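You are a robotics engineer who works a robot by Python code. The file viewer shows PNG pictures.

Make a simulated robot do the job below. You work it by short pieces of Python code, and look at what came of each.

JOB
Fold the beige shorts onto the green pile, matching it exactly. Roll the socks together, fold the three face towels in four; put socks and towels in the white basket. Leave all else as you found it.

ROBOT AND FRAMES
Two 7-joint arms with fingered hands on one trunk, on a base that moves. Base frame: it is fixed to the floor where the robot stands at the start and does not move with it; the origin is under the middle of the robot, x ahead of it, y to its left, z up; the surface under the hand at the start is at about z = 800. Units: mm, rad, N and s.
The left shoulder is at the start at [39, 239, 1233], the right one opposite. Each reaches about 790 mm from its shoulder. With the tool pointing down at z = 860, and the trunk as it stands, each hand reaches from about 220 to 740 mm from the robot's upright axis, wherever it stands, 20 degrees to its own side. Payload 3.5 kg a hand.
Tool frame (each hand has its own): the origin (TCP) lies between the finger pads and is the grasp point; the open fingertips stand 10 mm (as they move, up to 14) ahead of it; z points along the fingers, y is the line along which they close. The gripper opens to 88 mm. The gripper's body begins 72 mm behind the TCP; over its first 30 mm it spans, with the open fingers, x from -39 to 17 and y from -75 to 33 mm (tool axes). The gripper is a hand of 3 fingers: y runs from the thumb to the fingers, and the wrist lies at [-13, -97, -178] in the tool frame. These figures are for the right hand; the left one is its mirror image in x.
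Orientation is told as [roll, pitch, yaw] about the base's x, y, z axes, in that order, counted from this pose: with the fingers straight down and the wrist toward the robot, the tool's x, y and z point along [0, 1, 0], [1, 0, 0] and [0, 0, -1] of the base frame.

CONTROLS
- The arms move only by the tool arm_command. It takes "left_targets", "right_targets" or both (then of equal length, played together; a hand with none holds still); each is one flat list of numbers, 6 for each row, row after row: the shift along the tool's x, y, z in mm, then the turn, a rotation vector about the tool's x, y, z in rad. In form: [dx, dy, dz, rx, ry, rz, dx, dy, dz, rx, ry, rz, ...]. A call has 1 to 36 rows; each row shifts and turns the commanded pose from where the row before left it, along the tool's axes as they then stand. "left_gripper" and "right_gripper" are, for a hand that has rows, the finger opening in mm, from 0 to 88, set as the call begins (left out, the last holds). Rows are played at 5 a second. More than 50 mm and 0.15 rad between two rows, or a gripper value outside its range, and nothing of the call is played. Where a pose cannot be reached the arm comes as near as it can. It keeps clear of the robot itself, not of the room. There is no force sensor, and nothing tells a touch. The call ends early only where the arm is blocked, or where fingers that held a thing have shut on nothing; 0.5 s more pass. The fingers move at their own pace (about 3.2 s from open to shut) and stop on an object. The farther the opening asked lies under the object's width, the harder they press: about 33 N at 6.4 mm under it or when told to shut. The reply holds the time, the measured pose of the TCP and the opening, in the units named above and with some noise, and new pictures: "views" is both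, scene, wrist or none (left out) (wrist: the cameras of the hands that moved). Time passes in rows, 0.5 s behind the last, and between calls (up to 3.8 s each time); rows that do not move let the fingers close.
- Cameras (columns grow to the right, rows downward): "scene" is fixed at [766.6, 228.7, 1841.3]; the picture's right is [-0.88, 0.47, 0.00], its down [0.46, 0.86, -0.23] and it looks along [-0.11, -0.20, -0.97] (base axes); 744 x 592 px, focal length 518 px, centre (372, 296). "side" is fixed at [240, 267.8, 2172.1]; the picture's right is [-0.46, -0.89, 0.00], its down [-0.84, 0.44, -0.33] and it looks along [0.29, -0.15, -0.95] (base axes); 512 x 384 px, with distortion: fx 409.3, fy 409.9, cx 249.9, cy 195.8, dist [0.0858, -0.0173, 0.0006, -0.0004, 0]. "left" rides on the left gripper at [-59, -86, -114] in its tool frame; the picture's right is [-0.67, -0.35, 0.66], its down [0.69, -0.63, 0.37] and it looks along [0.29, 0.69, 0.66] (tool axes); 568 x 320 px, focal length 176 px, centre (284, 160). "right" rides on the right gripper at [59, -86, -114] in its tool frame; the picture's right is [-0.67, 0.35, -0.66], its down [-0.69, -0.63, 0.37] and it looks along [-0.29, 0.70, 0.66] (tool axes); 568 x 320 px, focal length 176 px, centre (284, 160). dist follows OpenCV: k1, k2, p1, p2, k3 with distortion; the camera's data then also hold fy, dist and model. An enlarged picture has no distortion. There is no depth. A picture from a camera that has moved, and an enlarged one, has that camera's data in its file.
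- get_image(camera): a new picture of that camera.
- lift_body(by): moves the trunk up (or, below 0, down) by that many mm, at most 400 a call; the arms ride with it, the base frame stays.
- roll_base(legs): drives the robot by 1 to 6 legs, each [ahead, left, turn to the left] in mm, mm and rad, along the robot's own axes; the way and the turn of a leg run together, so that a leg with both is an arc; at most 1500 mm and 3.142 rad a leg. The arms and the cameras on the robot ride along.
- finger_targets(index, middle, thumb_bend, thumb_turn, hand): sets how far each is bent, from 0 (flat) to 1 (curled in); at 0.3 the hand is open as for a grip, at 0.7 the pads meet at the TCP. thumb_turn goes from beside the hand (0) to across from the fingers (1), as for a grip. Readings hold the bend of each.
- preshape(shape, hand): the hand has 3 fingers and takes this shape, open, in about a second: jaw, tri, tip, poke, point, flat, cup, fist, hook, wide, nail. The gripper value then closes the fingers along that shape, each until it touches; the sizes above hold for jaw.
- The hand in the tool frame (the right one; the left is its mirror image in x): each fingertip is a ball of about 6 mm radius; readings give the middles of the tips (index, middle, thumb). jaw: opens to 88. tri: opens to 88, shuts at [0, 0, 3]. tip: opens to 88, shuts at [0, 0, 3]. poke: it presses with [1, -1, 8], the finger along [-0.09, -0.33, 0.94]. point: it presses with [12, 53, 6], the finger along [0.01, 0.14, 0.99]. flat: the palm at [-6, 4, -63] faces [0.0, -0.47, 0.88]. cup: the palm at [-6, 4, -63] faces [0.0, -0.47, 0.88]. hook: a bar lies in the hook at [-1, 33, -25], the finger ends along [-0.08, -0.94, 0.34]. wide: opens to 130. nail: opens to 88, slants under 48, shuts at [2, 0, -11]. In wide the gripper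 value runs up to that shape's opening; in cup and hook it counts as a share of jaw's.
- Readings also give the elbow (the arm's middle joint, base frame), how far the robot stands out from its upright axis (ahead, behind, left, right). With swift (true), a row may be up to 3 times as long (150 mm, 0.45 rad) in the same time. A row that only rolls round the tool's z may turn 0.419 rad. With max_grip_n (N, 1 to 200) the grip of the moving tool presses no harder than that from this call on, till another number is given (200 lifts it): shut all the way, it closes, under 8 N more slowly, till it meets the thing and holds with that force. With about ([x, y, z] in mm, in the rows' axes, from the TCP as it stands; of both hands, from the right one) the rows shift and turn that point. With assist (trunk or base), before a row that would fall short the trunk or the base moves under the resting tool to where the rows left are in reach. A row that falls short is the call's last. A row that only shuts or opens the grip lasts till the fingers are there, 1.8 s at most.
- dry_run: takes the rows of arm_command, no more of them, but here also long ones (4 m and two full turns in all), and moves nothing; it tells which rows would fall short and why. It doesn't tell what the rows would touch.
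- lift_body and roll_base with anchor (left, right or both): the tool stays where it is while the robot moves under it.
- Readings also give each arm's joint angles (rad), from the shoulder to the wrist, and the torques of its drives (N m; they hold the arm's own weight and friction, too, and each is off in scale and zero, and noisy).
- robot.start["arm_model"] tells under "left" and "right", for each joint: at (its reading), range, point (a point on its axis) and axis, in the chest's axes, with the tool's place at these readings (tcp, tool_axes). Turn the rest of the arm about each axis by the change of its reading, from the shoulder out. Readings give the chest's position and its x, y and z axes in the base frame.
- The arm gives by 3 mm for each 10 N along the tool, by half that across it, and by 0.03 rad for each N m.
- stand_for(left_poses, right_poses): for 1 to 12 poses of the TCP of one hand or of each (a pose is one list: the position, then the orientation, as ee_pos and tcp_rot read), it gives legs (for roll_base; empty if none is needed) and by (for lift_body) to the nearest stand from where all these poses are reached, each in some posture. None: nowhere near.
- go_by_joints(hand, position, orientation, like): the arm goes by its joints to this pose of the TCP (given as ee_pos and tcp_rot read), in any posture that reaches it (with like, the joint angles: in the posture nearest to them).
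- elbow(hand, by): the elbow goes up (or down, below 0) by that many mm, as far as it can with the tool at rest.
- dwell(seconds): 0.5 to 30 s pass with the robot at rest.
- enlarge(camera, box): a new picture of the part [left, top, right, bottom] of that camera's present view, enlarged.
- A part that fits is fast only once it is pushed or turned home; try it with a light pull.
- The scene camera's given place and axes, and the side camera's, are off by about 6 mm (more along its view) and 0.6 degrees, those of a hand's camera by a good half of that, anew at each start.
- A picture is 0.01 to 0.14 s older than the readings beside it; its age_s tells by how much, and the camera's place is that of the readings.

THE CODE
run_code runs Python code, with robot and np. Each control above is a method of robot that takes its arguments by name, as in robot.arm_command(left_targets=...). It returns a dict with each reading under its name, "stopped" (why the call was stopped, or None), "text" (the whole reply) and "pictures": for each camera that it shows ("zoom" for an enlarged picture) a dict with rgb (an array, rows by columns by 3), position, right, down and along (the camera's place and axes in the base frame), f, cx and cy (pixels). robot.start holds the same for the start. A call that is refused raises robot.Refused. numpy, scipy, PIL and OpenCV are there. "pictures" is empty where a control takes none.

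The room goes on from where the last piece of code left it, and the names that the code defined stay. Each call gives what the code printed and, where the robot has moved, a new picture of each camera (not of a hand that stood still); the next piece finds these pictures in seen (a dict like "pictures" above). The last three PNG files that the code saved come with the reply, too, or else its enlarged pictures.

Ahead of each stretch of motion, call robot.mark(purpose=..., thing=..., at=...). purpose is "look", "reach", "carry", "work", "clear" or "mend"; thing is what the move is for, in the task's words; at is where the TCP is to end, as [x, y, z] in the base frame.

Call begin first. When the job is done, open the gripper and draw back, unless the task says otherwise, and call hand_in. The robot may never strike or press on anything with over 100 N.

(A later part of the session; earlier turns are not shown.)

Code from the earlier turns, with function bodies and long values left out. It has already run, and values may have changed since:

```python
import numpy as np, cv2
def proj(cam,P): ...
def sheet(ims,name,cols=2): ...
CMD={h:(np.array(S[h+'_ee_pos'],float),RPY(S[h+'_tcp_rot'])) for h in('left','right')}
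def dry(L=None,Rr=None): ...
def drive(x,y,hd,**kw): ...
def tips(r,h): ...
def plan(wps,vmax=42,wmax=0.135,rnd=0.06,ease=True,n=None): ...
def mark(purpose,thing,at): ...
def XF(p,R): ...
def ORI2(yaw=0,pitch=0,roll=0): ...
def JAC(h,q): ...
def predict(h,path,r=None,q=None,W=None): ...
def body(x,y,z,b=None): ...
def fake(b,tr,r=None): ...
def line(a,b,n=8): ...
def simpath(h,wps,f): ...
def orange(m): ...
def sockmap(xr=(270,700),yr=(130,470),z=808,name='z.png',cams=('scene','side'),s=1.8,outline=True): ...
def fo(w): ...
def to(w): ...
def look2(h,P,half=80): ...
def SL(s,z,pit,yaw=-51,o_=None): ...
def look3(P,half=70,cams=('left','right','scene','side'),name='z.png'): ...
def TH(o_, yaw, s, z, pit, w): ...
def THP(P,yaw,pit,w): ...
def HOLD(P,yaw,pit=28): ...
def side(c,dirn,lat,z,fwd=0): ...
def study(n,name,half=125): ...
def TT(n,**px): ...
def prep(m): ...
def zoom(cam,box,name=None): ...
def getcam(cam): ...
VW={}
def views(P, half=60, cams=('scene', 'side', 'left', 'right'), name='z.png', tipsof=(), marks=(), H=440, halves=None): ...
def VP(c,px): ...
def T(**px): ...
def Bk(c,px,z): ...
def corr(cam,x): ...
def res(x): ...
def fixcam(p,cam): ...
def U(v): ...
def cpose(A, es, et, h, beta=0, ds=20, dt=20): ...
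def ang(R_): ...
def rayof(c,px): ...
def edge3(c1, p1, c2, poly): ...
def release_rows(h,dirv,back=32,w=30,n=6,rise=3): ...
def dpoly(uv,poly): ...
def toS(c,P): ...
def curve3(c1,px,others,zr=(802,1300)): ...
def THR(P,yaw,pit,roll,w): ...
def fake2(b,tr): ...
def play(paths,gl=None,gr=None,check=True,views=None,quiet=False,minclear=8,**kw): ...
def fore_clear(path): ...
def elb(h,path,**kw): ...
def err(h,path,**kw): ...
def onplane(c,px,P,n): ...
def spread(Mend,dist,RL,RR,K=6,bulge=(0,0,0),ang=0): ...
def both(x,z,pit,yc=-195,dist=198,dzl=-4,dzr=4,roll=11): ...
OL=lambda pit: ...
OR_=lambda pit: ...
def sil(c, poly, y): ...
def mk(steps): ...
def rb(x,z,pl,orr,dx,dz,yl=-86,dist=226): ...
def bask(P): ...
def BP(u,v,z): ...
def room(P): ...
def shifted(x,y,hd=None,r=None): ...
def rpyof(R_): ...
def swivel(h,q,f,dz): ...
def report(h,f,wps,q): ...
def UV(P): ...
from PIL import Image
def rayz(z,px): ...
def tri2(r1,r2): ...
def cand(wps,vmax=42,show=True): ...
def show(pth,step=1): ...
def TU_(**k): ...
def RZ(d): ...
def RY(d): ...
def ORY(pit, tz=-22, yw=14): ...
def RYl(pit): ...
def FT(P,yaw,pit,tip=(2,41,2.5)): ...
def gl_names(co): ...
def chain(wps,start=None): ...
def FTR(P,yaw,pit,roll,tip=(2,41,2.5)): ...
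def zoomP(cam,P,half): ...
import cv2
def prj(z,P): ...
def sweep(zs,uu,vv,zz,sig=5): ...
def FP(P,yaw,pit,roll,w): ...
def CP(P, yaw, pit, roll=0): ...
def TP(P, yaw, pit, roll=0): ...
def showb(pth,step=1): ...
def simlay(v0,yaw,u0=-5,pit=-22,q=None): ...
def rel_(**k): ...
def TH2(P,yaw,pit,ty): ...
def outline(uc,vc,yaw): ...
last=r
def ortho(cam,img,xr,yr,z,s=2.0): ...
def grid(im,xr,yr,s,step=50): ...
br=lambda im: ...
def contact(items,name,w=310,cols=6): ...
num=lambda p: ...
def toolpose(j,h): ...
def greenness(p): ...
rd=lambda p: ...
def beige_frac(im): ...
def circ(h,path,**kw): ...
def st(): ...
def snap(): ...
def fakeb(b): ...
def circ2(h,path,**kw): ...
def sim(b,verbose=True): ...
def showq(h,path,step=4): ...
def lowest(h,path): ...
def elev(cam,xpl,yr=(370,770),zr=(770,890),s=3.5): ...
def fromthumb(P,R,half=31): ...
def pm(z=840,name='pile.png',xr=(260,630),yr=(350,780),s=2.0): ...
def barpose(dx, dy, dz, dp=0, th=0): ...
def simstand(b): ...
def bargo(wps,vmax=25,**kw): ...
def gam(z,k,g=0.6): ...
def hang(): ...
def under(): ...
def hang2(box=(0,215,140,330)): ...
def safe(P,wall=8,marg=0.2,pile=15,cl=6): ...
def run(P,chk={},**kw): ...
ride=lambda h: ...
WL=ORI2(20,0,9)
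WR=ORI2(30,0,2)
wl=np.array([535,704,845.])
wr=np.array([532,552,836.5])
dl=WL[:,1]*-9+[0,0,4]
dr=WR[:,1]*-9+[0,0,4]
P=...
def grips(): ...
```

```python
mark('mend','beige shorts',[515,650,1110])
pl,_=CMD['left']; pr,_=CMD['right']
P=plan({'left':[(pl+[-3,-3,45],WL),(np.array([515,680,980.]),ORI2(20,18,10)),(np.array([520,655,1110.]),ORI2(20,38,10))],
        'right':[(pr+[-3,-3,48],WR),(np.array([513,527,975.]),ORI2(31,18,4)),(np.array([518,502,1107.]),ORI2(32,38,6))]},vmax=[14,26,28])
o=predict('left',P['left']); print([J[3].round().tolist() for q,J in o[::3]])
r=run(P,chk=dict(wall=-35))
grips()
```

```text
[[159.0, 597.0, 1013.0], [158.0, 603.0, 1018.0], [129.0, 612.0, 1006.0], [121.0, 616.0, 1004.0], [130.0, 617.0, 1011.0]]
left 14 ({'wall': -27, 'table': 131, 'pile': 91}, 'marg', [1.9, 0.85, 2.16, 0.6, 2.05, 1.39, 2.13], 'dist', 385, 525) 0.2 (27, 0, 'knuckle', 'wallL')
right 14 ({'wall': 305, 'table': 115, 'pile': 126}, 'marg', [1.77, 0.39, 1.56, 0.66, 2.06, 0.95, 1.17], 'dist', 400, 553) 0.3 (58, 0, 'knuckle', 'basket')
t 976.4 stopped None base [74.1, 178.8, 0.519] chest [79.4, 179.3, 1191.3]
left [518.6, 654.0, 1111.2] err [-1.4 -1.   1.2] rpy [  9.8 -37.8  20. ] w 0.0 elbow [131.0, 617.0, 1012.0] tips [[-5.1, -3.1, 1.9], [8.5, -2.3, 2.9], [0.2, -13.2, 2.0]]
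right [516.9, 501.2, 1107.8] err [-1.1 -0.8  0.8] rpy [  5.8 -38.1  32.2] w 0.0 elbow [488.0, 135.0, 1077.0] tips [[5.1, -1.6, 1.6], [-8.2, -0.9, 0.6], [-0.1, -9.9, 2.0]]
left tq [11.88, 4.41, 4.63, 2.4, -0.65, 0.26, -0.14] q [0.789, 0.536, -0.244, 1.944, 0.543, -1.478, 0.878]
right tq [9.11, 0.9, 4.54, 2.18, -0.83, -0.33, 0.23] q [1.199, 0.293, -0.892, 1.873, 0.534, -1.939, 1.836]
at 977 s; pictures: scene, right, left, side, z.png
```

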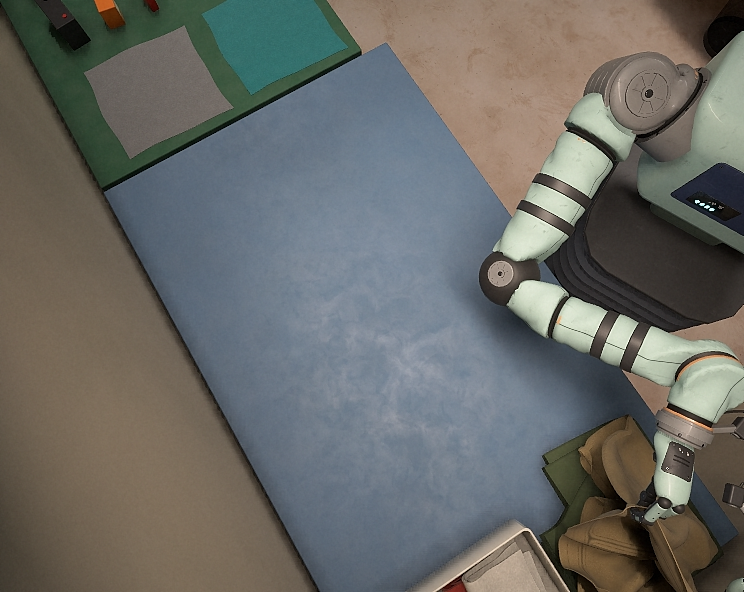

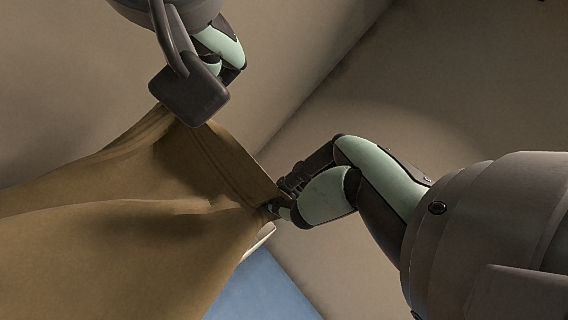

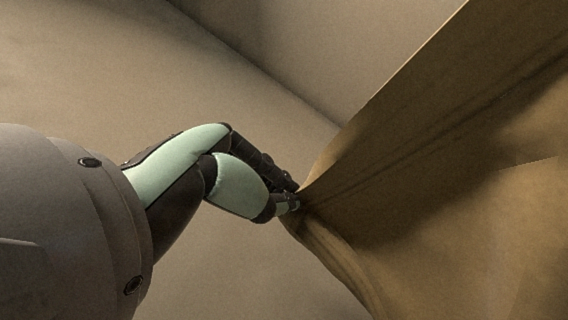

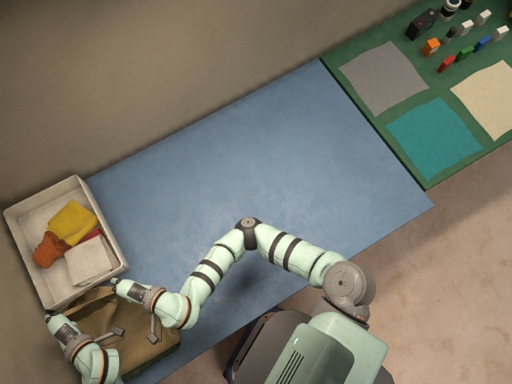

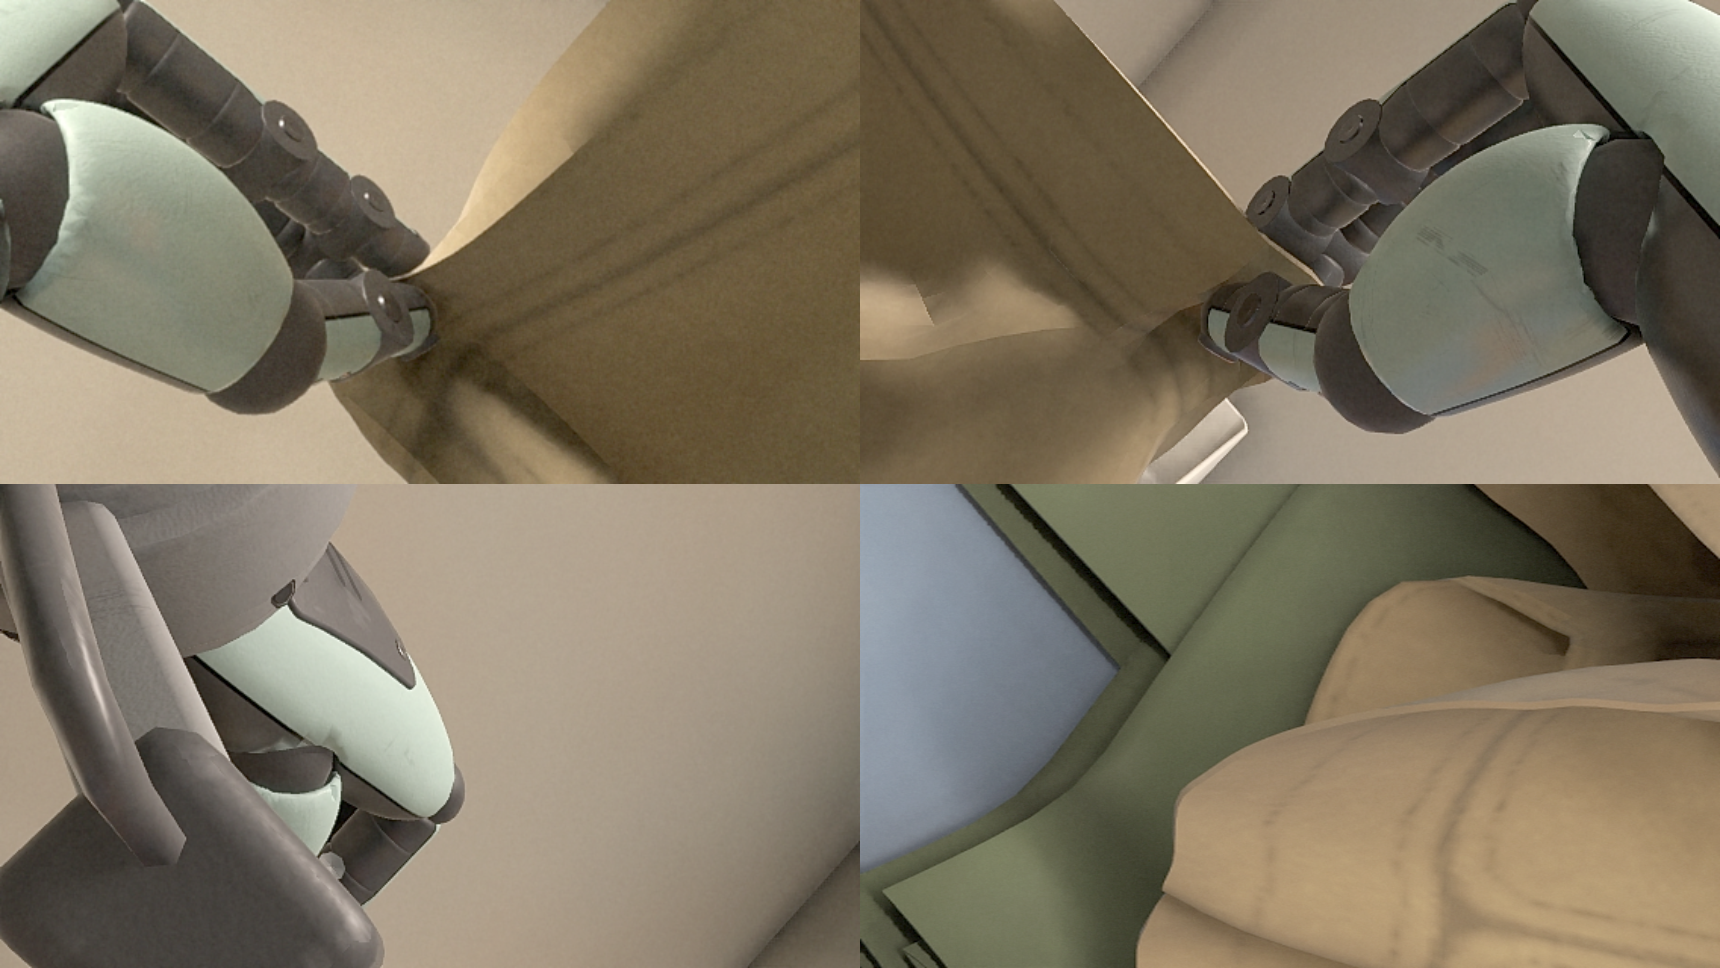

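```python
mark('mend','beige shorts',[520,560,1420])
P=plan({'left':[(np.array([520,615,1280.]),ORI2(20,55,8)),(np.array([520,555,1425.]),ORI2(20,64,6))],
        'right':[(np.array([520,462,1277.]),ORI2(32,54,6)),(np.array([522,402,1422.]),ORI2(32,62,6))]},vmax=30)
o=predict('left',P['left']); print([J[3].round().tolist() for q,J in o[::2]])
print(dry(L=P['left'],Rr=P['right'])[:200])
r=run(P,chk=dict(wall=-35))
views(np.array([540,520,1050]),half=300,cams=('scene','side'),name='z.png',H=500)
```

```text
[[134.0, 619.0, 1012.0], [150.0, 619.0, 1026.0], [171.0, 619.0, 1046.0], [195.0, 617.0, 1072.0], [222.0, 608.0, 1104.0], [245.0, 596.0, 1142.0], [255.0, 590.0, 1162.0]]
every row is in reach
left fingertips at the last pose, as now bent (base frame): [[522.0, 550.0, 1421.0], [517.0, 563.0, 1422.0], [515.0, 554.0, 1413.0]]
right fingertips at the last pose, as now ben
left 13 ({'wall': -29, 'table': 131, 'pile': 92}, 'marg', [1.56, 0.81, 2.32, 0.5, 2.32, 1.16, 2.04], 'dist', 363, 390) 0.1 (88, 0, 'knuckle', 'wallL')
right 13 ({'wall': 366, 'table': 118, 'pile': 156}, 'marg', [1.37, 0.7, 1.68, 0.46, 2.06, 0.76, 1.17], 'dist', 354, 395) 0.1 (255, 0, 'cam', 'wallL')
t 980.1 stopped None base [74.1, 178.8, 0.519] chest [80.1, 179.0, 1191.3]
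left [519.9, 553.1, 1425.0] err [-0.1 -1.9  0. ] rpy [  5.7 -63.9  20.1] w 0.0 elbow [255.0, 588.0, 1164.0] tips [[-5.1, -3.1, 1.9], [8.5, -2.3, 2.9], [0.2, -13.2, 2.0]]
right [522.0, 400.9, 1421.9] err [ 0.  -1.1 -0.1] rpy [  5.8 -62.   32.2] w 0.0 elbow [523.0, 126.0, 1225.0] tips [[5.1, -1.6, 1.6], [-8.2, -0.9, 0.6], [-0.1, -9.9, 2.0]]
left tq [13.4, 3.9, 3.56, 0.78, -0.68, 0.3, -0.22] q [1.412, 0.408, -0.162, 1.906, 0.55, -1.721, 0.976]
right tq [9.5, 2.16, 4.43, -0.82, -0.68, -0.23, 0.22] q [1.604, 0.487, -0.452, 2.035, 0.819, -2.114, 1.581]
at 980 s; pictures: scene, right, left, side, z.png
```

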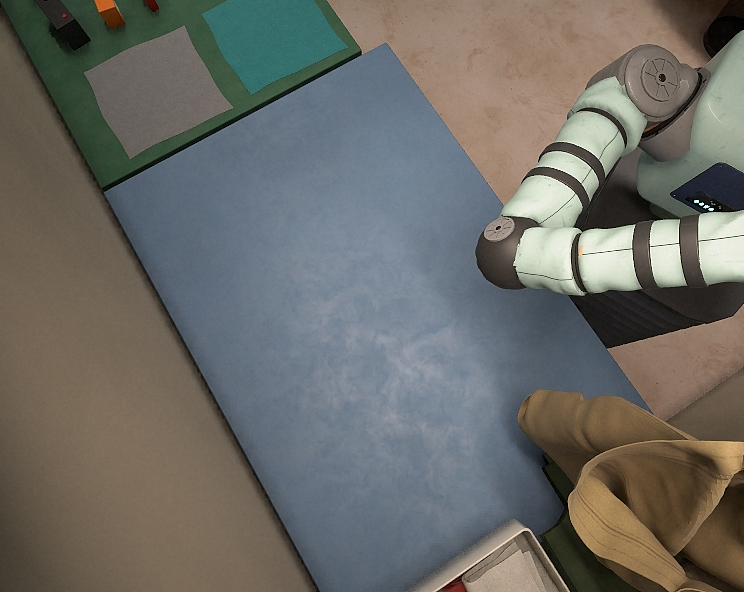

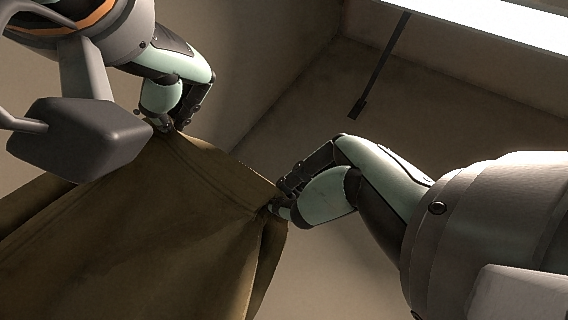

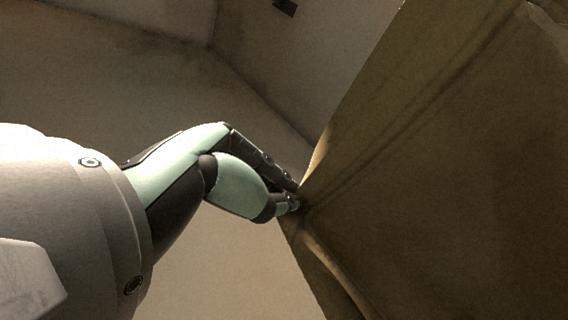

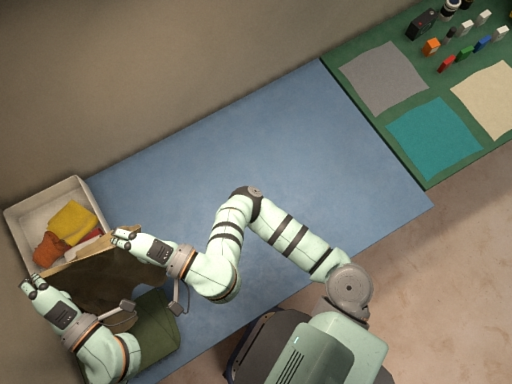

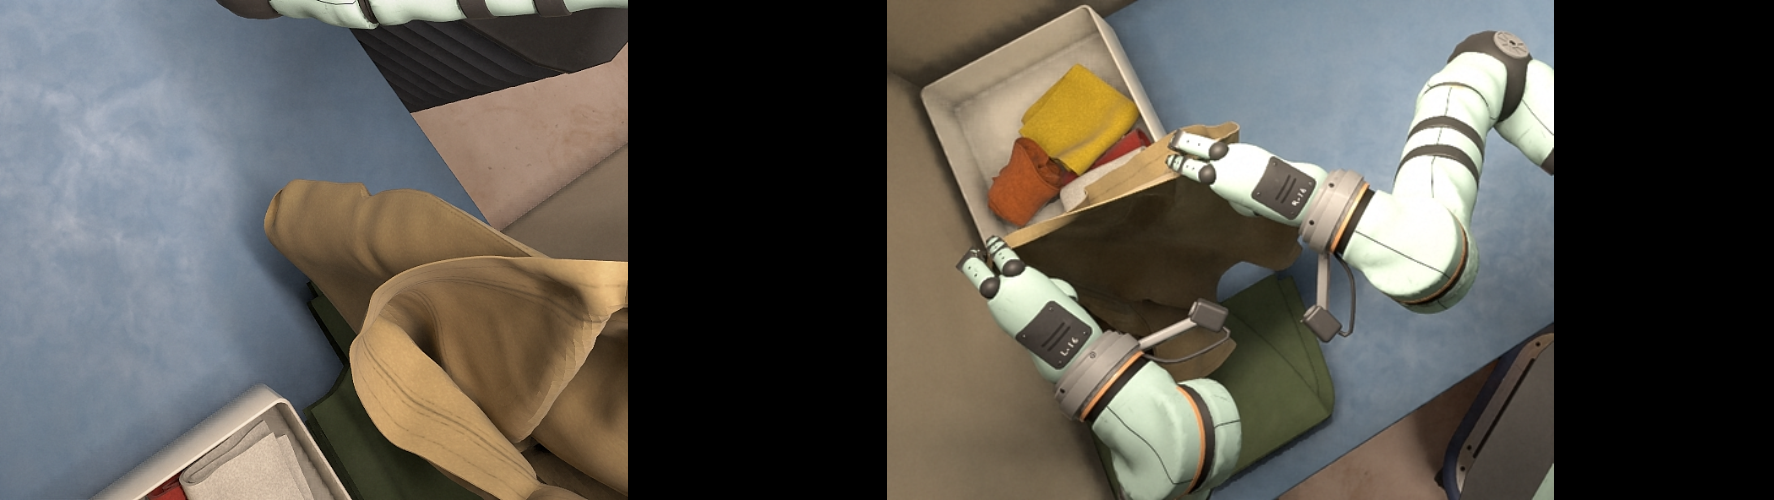

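```python
mark('mend','beige shorts',[660,90,1425])
r=drive(90,-20,0); print(r['stopped'])
```

```text
t 982.9 stopped None base [93.7, -27.7, -0.01] chest [96.2, -28.2, 1191.3]
left [665.1, 70.1, 1425.5] err [0. 0. 0.] rpy [  5.8 -64.  -10.6] w 0.0 elbow [455.0, 236.0, 1165.0] tips [[-5.1, -3.1, 1.9], [8.5, -2.3, 2.9], [0.2, -13.2, 2.0]]
right [589.1, -62.4, 1422.7] err [0. 0. 0.] rpy [  5.9 -62.    1.6] w 0.0 elbow [451.0, -298.0, 1226.0] tips [[5.1, -1.6, 1.6], [-8.2, -0.9, 0.6], [-0.1, -9.9, 2.0]]
None
at 983 s; pictures: scene, right, left, side
```

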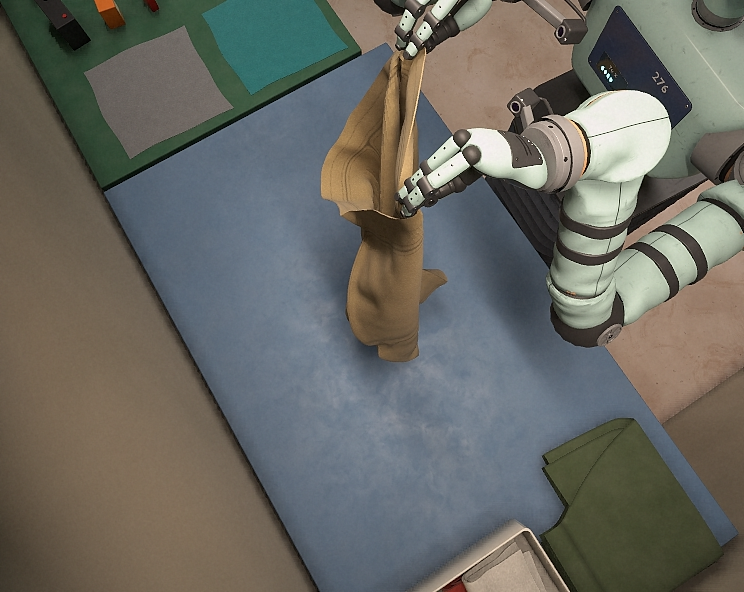

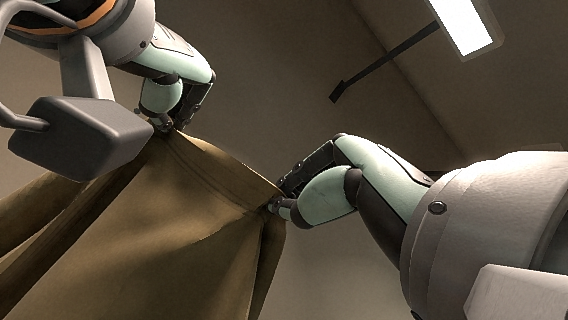

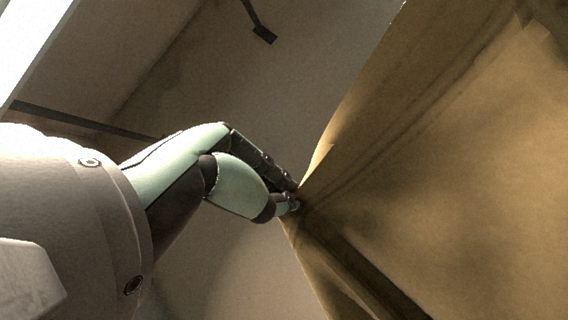

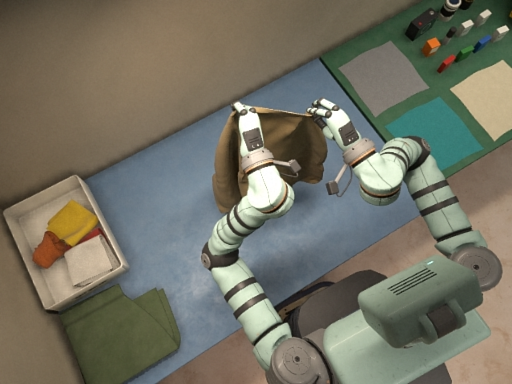

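```python
views(np.array([650,20,1150]),half=330,cams=('scene','side','left','right'),name='z.png',H=500)
```

```text
left not in view
right not in view
at 986 s; pictures: z.png
```

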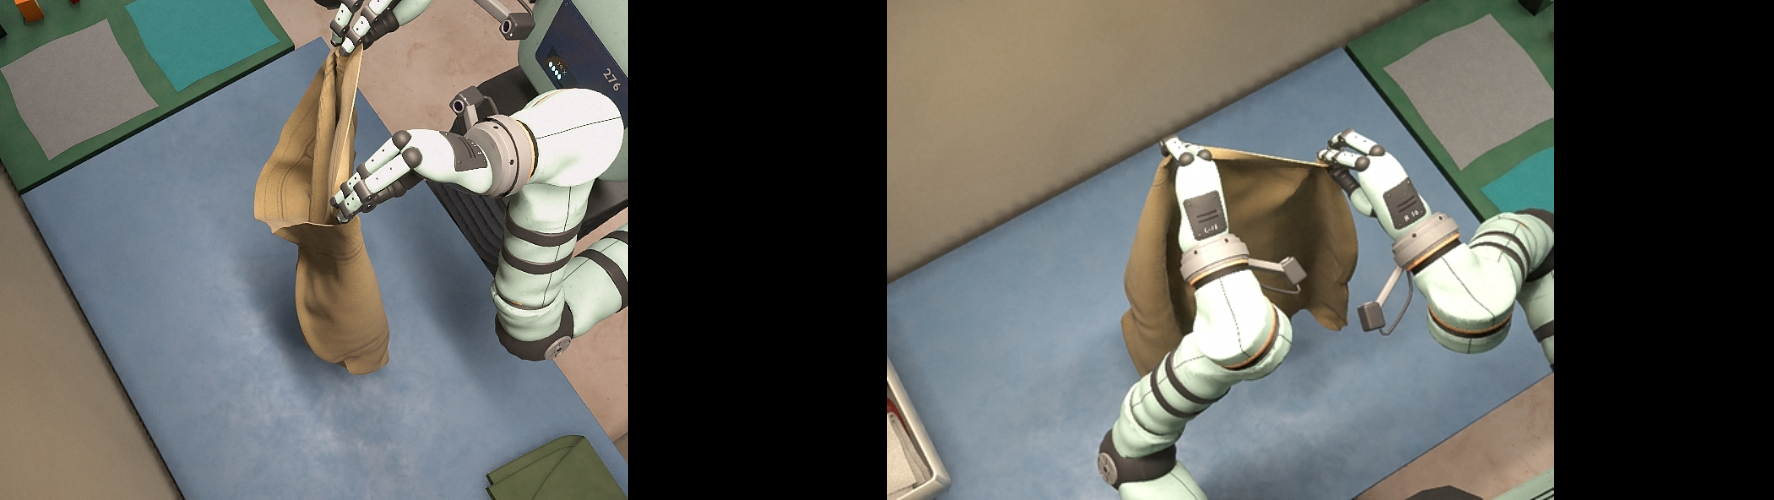

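```python
import inspect
print(last['text'][:1800])
a=robot.get_image(camera='scene'); b=robot.get_image(camera='side'); c=robot.get_image(camera='left'); d=robot.get_image(camera='right')
from PIL import Image
ims=[a['pictures']['scene']['rgb'],b['pictures']['side']['rgb'],c['pictures']['left']['rgb'],d['pictures']['right']['rgb']]
W=Image.new('RGB',(744+568,640+384))
W.paste(Image.fromarray(ims[0].astype('uint8')),(0,0));W.paste(Image.fromarray(ims[1].astype('uint8')),(0,600));W.paste(Image.fromarray(ims[2].astype('uint8')),(744,0));W.paste(Image.fromarray(ims[3].astype('uint8')),(744,320))
W.save('z.png')
```

```text
time_s: 982.9
left_ee_pos: [665.1, 70.1, 1425.5]
left_tcp_rot: [0.101, -1.117, -0.185]
left_grip_width: 0.0
left_shape: jaw
left_bend: [0.72, 0.72, 0.63, 1.0]
left_fingertips: [[-5.1, -3.1, 1.9], [8.5, -2.3, 2.9], [0.2, -13.2, 2.0]]
left_joint angles: [1.412, 0.408, -0.162, 1.906, 0.55, -1.719, 0.976]
left_joint torques: [13.3, 3.85, 3.69, -0.13, -0.7, 0.3, -0.19]
left_elbow: [455.0, 236.0, 1165.0]
right_ee_pos: [589.1, -62.4, 1422.7]
right_tcp_rot: [0.103, -1.082, 0.028]
right_grip_width: 0.0
right_shape: jaw
right_bend: [0.71, 0.72, 0.66, 1.0]
right_fingertips: [[5.1, -1.6, 1.6], [-8.2, -0.9, 0.6], [-0.1, -9.9, 2.0]]
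right_joint angles: [1.604, 0.487, -0.45, 2.035, 0.819, -2.115, 1.581]
right_joint torques: [9.11, 1.82, 3.9, -1.18, -0.81, -0.13, 0.24]
right_elbow: [451.0, -298.0, 1226.0]
trunk travel left (down, up): [-267.0, 187.0]
robot x, y, heading: [93.7, -27.7, -0.01]
stands out: [580.0, 260.0, 330.0, 340.0]
chest position: [96.2, -28.2, 1191.3]
chest axes: [[0.9952, -0.0123, -0.0974], [0.0124, 0.9999, 0.0004], [0.0974, -0.0016, 0.9952]]
at 990 s; pictures: z.png
```

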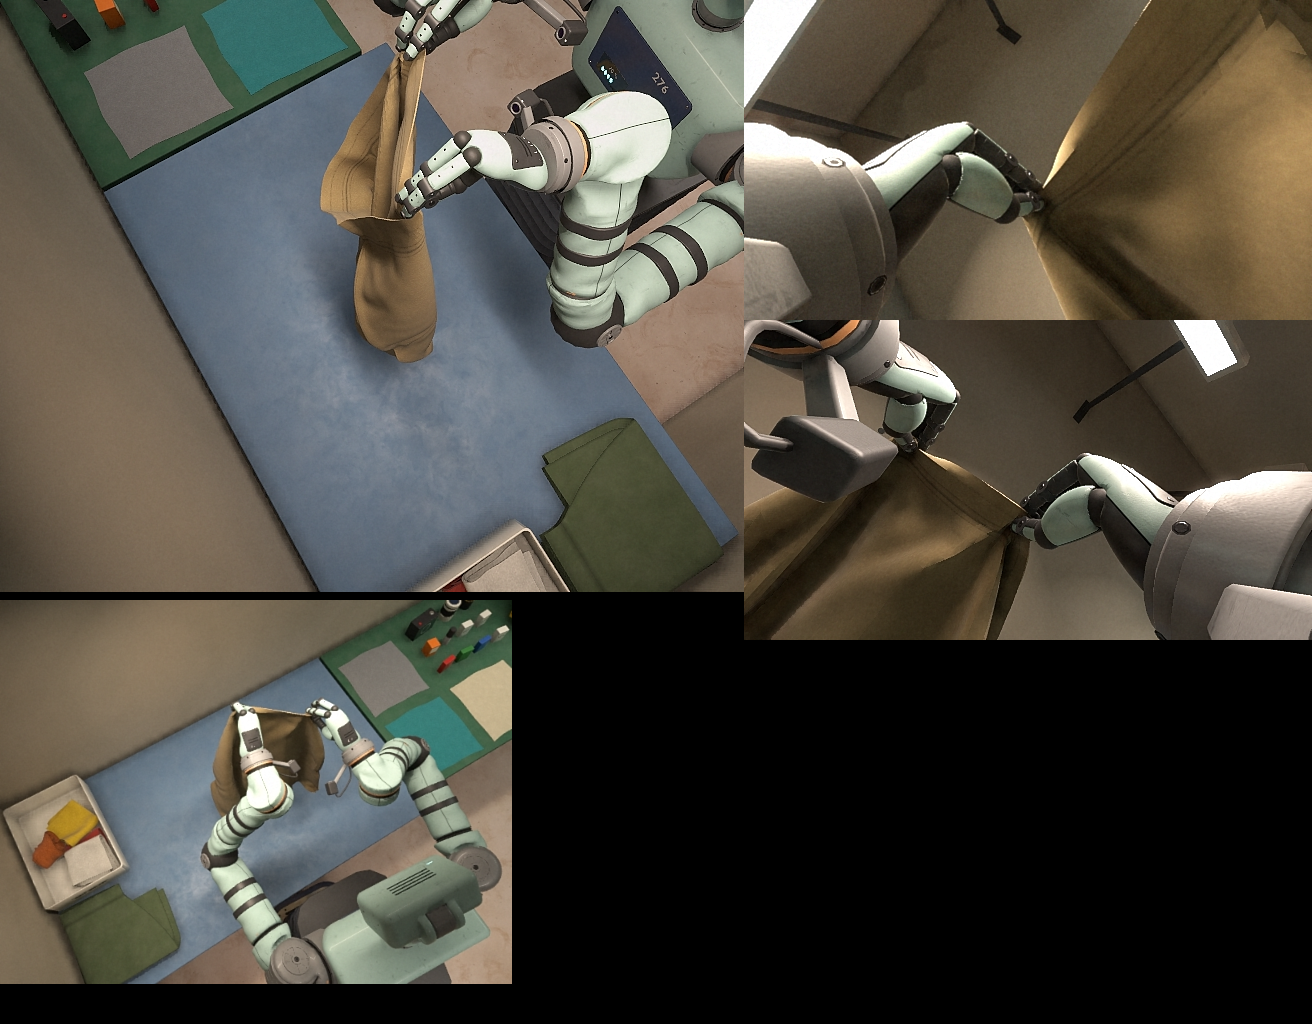

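```python
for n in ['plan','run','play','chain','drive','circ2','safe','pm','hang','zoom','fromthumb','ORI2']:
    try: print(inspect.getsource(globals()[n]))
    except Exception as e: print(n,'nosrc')
z1=zoom('scene',[280,20,480,240]); z2=zoom('scene',[300,180,480,380]); z3=zoom('side',[190,80,350,240])
print(type(z1))
```

```text
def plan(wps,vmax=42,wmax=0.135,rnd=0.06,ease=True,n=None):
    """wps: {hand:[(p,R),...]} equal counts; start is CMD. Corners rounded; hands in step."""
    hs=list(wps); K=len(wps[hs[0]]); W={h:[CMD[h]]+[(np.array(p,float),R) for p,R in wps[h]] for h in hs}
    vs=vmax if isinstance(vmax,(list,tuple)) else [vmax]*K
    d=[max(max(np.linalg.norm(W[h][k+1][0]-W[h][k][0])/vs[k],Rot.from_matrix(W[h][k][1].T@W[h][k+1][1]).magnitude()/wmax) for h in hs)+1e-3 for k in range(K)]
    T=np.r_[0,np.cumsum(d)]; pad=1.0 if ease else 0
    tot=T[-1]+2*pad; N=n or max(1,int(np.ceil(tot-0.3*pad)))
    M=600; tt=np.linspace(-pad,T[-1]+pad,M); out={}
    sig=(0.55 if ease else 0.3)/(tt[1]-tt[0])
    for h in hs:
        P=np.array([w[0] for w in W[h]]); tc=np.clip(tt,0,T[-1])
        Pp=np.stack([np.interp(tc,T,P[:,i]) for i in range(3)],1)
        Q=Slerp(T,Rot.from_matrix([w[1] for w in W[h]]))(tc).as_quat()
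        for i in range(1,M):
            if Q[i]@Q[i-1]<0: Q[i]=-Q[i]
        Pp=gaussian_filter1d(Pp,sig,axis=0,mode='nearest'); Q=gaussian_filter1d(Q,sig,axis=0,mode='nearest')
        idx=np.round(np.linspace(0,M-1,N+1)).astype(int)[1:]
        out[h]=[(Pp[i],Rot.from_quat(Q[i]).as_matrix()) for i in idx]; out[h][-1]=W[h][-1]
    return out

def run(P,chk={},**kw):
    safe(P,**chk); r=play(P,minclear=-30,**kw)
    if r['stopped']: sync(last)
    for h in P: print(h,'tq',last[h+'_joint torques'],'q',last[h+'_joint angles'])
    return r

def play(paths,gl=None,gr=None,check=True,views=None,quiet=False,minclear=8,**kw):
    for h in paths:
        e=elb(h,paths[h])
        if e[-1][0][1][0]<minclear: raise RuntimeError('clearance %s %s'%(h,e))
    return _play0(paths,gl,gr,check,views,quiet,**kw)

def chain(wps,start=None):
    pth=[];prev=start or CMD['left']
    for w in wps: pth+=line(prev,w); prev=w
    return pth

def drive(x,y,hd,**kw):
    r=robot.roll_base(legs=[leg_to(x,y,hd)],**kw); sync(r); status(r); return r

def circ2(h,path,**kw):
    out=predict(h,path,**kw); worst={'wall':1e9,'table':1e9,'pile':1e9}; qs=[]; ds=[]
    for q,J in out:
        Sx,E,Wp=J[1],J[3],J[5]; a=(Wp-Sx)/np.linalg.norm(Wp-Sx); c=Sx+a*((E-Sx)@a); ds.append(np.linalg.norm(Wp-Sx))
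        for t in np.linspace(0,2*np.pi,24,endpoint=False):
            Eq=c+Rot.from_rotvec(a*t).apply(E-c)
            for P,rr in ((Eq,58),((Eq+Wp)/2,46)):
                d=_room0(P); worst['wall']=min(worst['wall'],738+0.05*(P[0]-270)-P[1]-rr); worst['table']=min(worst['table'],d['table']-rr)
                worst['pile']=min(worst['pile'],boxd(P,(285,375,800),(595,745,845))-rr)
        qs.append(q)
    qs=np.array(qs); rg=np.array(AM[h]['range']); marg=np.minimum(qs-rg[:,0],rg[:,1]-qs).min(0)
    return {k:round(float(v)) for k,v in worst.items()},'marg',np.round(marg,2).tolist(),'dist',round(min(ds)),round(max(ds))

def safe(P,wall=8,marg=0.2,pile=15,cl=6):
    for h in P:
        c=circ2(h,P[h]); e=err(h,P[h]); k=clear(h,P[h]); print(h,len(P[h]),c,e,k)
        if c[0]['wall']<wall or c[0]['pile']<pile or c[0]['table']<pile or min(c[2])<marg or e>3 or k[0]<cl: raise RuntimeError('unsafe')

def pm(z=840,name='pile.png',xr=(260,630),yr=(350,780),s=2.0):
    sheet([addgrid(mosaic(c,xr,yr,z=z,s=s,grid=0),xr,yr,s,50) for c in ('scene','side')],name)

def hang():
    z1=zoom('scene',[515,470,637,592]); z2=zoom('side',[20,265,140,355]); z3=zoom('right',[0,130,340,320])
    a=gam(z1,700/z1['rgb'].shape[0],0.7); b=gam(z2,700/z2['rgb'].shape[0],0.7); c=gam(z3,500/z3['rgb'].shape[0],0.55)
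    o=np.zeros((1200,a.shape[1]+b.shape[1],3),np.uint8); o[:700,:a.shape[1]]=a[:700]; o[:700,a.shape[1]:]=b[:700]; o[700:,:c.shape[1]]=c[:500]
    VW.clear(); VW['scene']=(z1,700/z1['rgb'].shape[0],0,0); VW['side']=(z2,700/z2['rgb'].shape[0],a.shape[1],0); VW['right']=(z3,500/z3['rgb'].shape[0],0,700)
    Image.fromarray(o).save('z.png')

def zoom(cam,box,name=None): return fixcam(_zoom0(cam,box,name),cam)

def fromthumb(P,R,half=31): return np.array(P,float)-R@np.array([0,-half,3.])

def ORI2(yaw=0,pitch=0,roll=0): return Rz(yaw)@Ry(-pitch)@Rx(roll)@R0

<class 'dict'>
at 990 s; pictures: 3982_zoom.png, 3983_zoom.png, 3984_zoom.png
```

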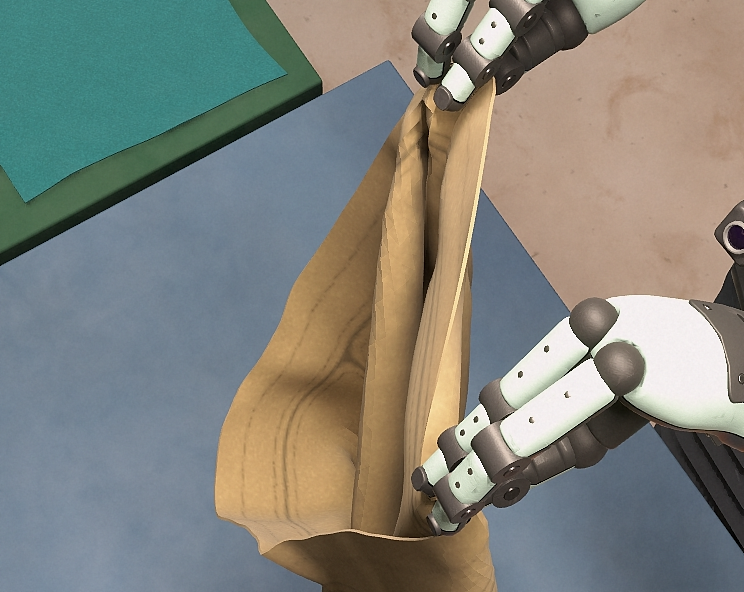

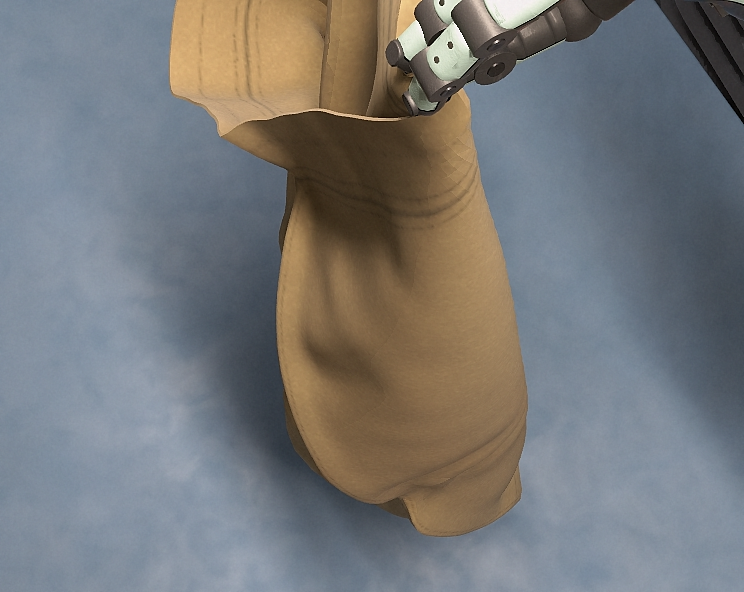

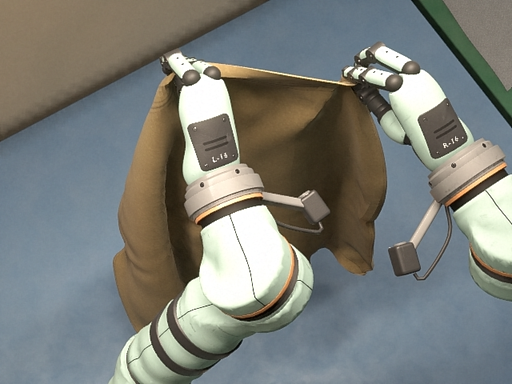

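```python
mark('mend','beige shorts',[600,215,1290])
RL=CMD['left'][1]
P1=plan({'left':[((672,52,1365),RL)]},vmax=25)
safe(P1)
start=P1['left'][-1]
save=CMD['left']; CMD['left']=start
P2=plan({'left':[((660,58,1368),RL),((610,110,1375),RL),((590,215,1310),ORI2(0,42,-28))]},vmax=[6,35,40])
CMD['left']=save
safe({'left':P1['left']+P2['left']})
print(dry(L=P1['left']+P2['left']))
```

```text
left 5 ({'wall': 322, 'table': 219, 'pile': 245}, 'marg', [1.57, 0.78, 2.31, 0.54, 2.33, 1.16, 1.98], 'dist', 373, 388) 0.1 (387, 4, 'knuckle', 'wallB')
left 16 ({'wall': 181, 'table': 212, 'pile': 175}, 'marg', [1.57, 0.78, 2.11, 0.25, 1.34, 0.72, 1.82], 'dist', 303, 388) 0.2 (379, 15, 'wrist', 'wallL')
every row is in reach
left fingertips at the last pose, as now bent (base frame): [[587.0, 211.0, 1308.0], [592.0, 223.0, 1302.0], [582.0, 216.0, 1299.0]]
at 990 s; pictures: scene, side
```

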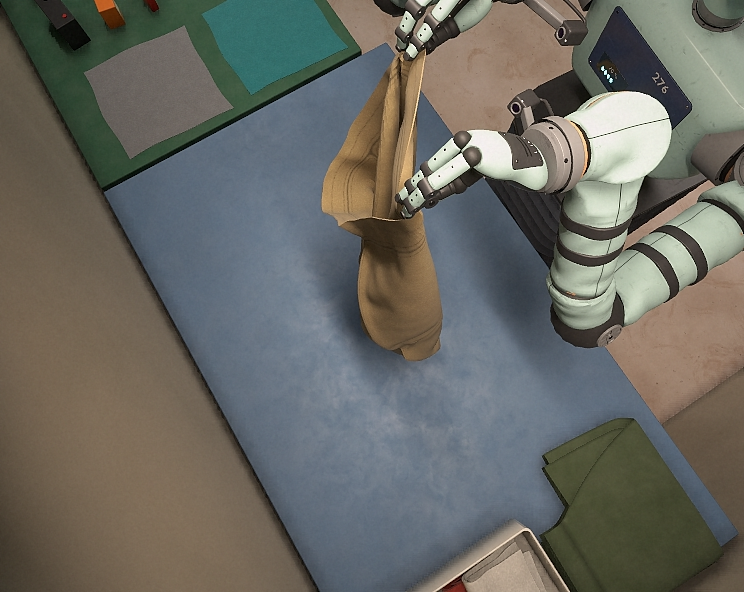

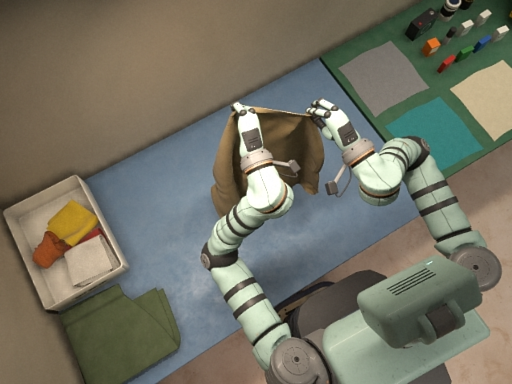

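```python
mark('mend','beige shorts',[655,235,1290])
P1=plan({'left':[((680,45,1365),RL)]},vmax=25)
save=CMD['left']; CMD['left']=P1['left'][-1]
P2=plan({'left':[((672,50,1368),RL),((645,120,1385),RL),((655,235,1290),ORI2(0,42,-28))]},vmax=[3,35,40])
CMD['left']=save
safe({'left':P1['left']+P2['left']})
run(P1); run(P2,gl=50)
robot.dwell(seconds=1.5)
```

```text
left 17 ({'wall': 192, 'table': 203, 'pile': 165}, 'marg', [1.57, 0.78, 2.21, 0.41, 1.5, 1.14, 1.97], 'dist', 342, 388) 0.3 (363, 16, 'wrist', 'wallL')
left 5 ({'wall': 323, 'table': 222, 'pile': 249}, 'marg', [1.57, 0.78, 2.29, 0.58, 2.33, 1.16, 1.97], 'dist', 382, 388) 0.1 (379, 4, 'knuckle', 'wallB')
t 991.7 stopped None base [93.7, -27.6, -0.01] chest [96.5, -27.5, 1191.3]
left [679.2, 44.7, 1365.1] err [-0.8 -0.3  0.1] rpy [  5.5 -64.  -10.4] w 0.0 elbow [446.0, 233.0, 1119.0] tips [[-5.1, -3.1, 1.9], [8.5, -2.3, 2.9], [0.2, -13.2, 2.0]]
left tq [11.93, 2.88, 4.06, 0.25, -0.68, -0.18, -0.23] q [1.279, 0.363, -0.265, 1.941, 0.38, -1.611, 1.018]
left 12 ({'wall': 191, 'table': 203, 'pile': 164}, 'marg', [1.69, 0.77, 2.2, 0.41, 1.5, 1.12, 1.99], 'dist', 341, 381) 0.4 (363, 11, 'wrist', 'wallL')
t 995.5 stopped None base [93.7, -27.6, -0.01] chest [96.3, -26.7, 1191.5]
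left [655.1, 236.7, 1289.3] err [ 0.1  1.7 -0.7] rpy [-28.4 -41.9   0. ] w 51.3 elbow [387.0, 351.0, 1068.0] tips [[-5.2, 31.1, 4.1], [9.7, 31.0, 3.7], [-0.6, -32.4, 2.6]]
left tq [12.62, 6.03, 1.62, 1.86, -0.12, 0.37, -0.08] q [0.944, 0.628, 0.354, 1.953, 1.377, -1.717, 0.906]
at 997 s; pictures: scene, left, side
```

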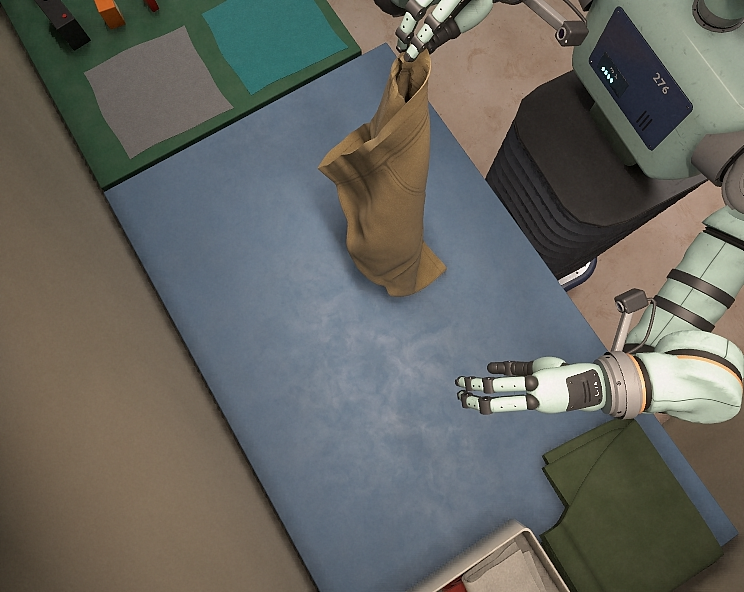

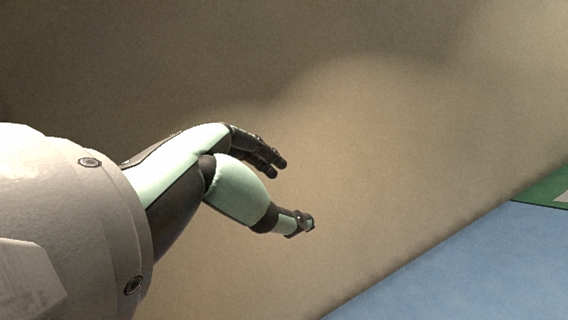

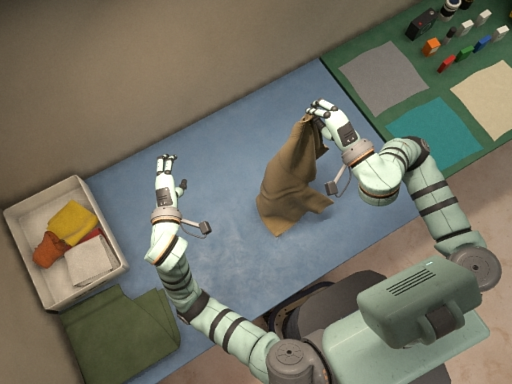

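```python
z1=zoom('scene',[290,40,470,220]); z2=zoom('side',[240,100,350,240]); z3=robot.get_image(camera='right')['pictures']['right']; z3=fixcam(z3,'right')
a=gam(z1,700/z1['rgb'].shape[0],0.7); b=gam(z2,700/z2['rgb'].shape[0],0.7); c=gam(z3,1.5,0.6)
o=np.zeros((1180,a.shape[1]+b.shape[1],3),np.uint8); o[:700,:a.shape[1]]=a[:700]; o[:700,a.shape[1]:]=b[:700]; o[700:,:c.shape[1]]=c[:480]
VW.clear(); VW['scene']=(z1,700/z1['rgb'].shape[0],0,0); VW['side']=(z2,700/z2['rgb'].shape[0],a.shape[1],0); VW['right']=(z3,1.5,0,700)
Image.fromarray(o).save('z.png')
```

```text
at 1000 s; pictures: z.png
```

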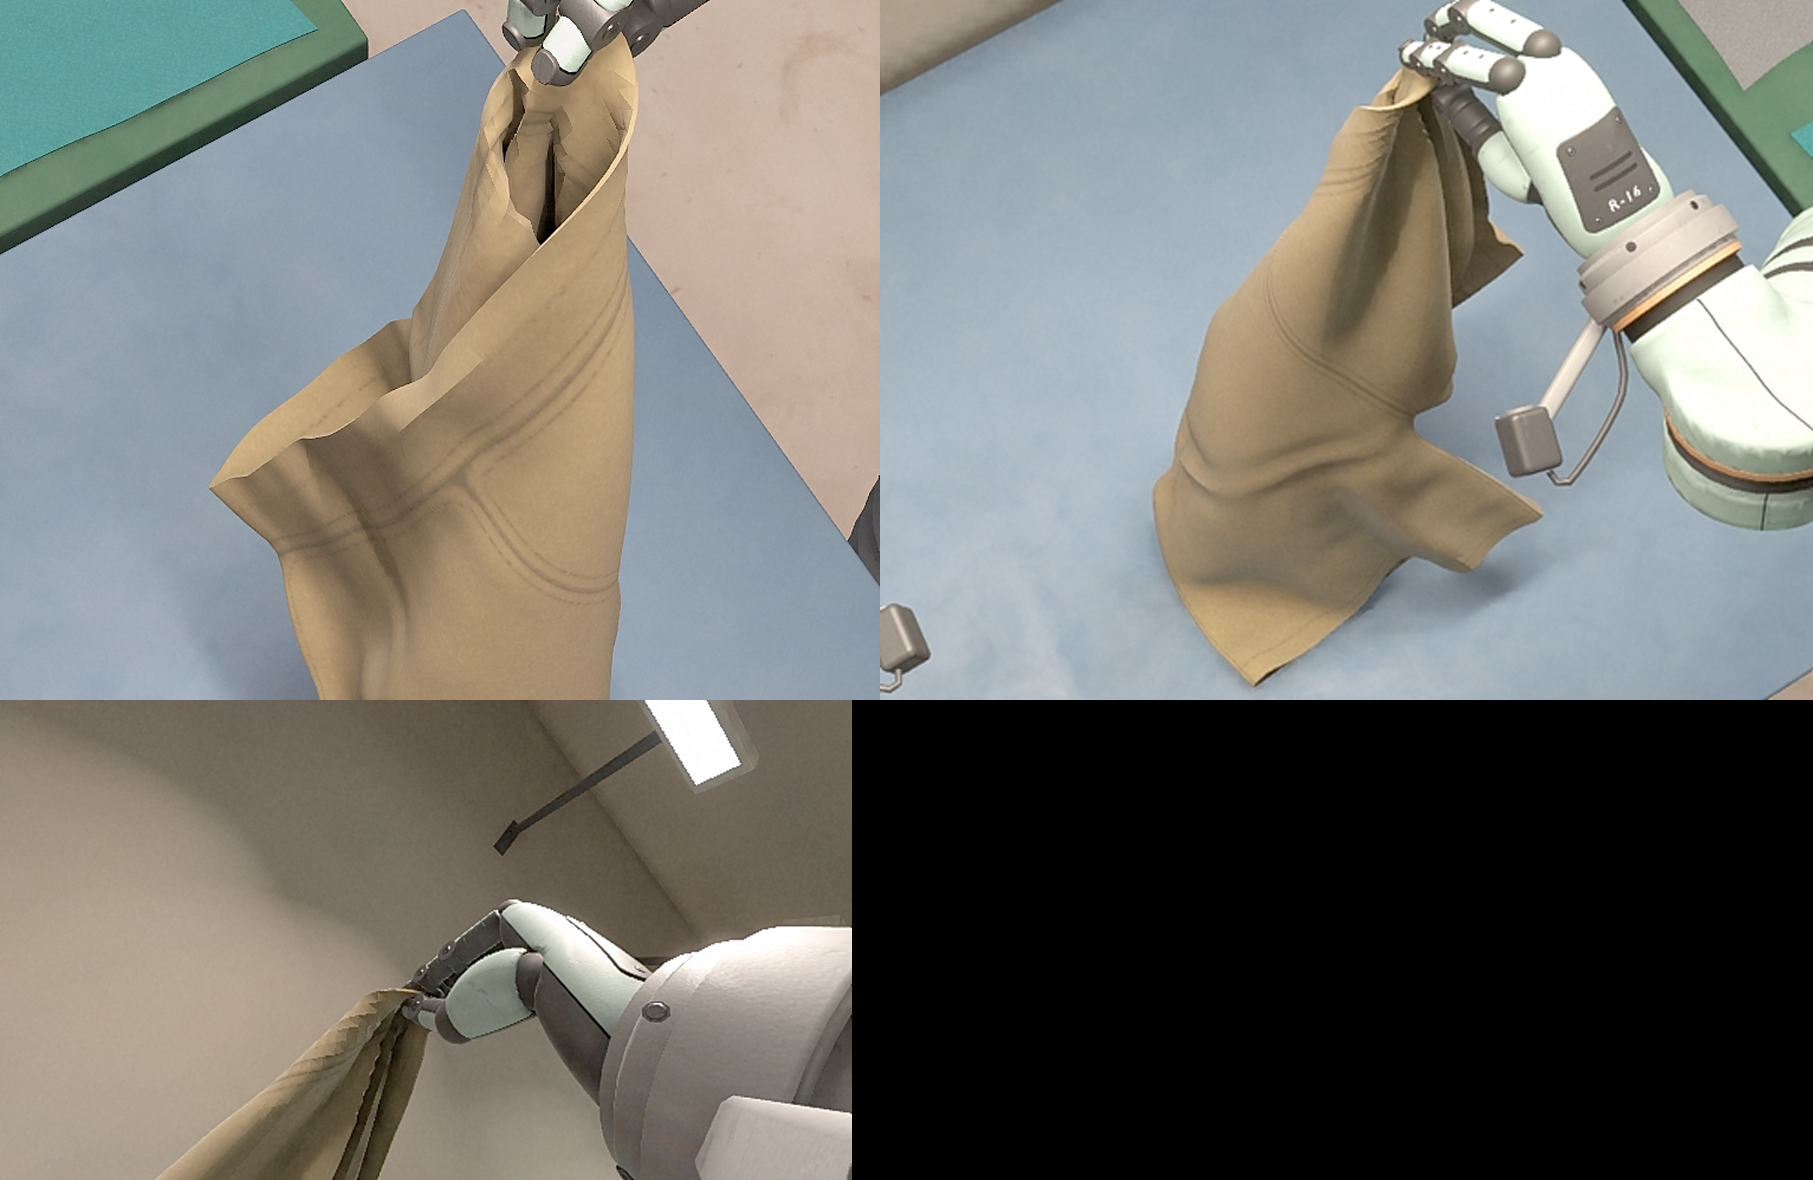

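```python
RC=np.array(last['right_ee_pos'])
cam,uv=VP('scene',(210,487)); cs=VW['side']
for z in (1000,1040,1060,1080,1100,1130,1160,1200):
    p=Bk('scene',(210,487),z); q=proj(cs[0],p)*cs[1]+[cs[2],0]
    p2=Bk('scene',(282,553),z-25); 
    print(z,p,'dist',np.linalg.norm(p-RC).round(),'side px',q.round(),'wb lower',p2,np.linalg.norm(p2-p).round())
print(T(scene=(600,585),side=(1275,290)))
zoom('scene',[530,400,744,592]); zoom('side',[40,270,200,384])
```

```text
1000 [ 646.8 -203.5 1000. ] dist 449.0 side px [1482.  233.] wb lower [ 628.7 -170.5  975. ] 45.0
1040 [ 652.8 -183.3 1040. ] dist 406.0 side px [1460.  210.] wb lower [ 635.4 -152.3 1015. ] 43.0
1060 [ 655.8 -173.1 1060. ] dist 385.0 side px [1448.  198.] wb lower [ 638.7 -143.3 1035. ] 42.0
1080 [ 658.8 -163.  1080. ] dist 364.0 side px [1435.  186.] wb lower [ 642.  -134.2 1055. ] 42.0
1100 [ 661.8 -152.9 1100. ] dist 343.0 side px [1423.  173.] wb lower [ 645.3 -125.1 1075. ] 41.0
1130 [ 666.3 -137.7 1130. ] dist 312.0 side px [1403.  153.] wb lower [ 650.3 -111.5 1105. ] 40.0
1160 [ 670.7 -122.5 1160. ] dist 281.0 side px [1382.  132.] wb lower [ 655.3  -97.9 1135. ] 38.0
1200 [ 676.7 -102.2 1200. ] dist 242.0 side px [1353.  103.] wb lower [ 662.   -79.7 1175. ] 37.0
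(array([ 586.4,    1.8, 1235.5]), [4.3, 4.3])
at 1000 s; pictures: 3996_zoom.png, 3997_zoom.png
```

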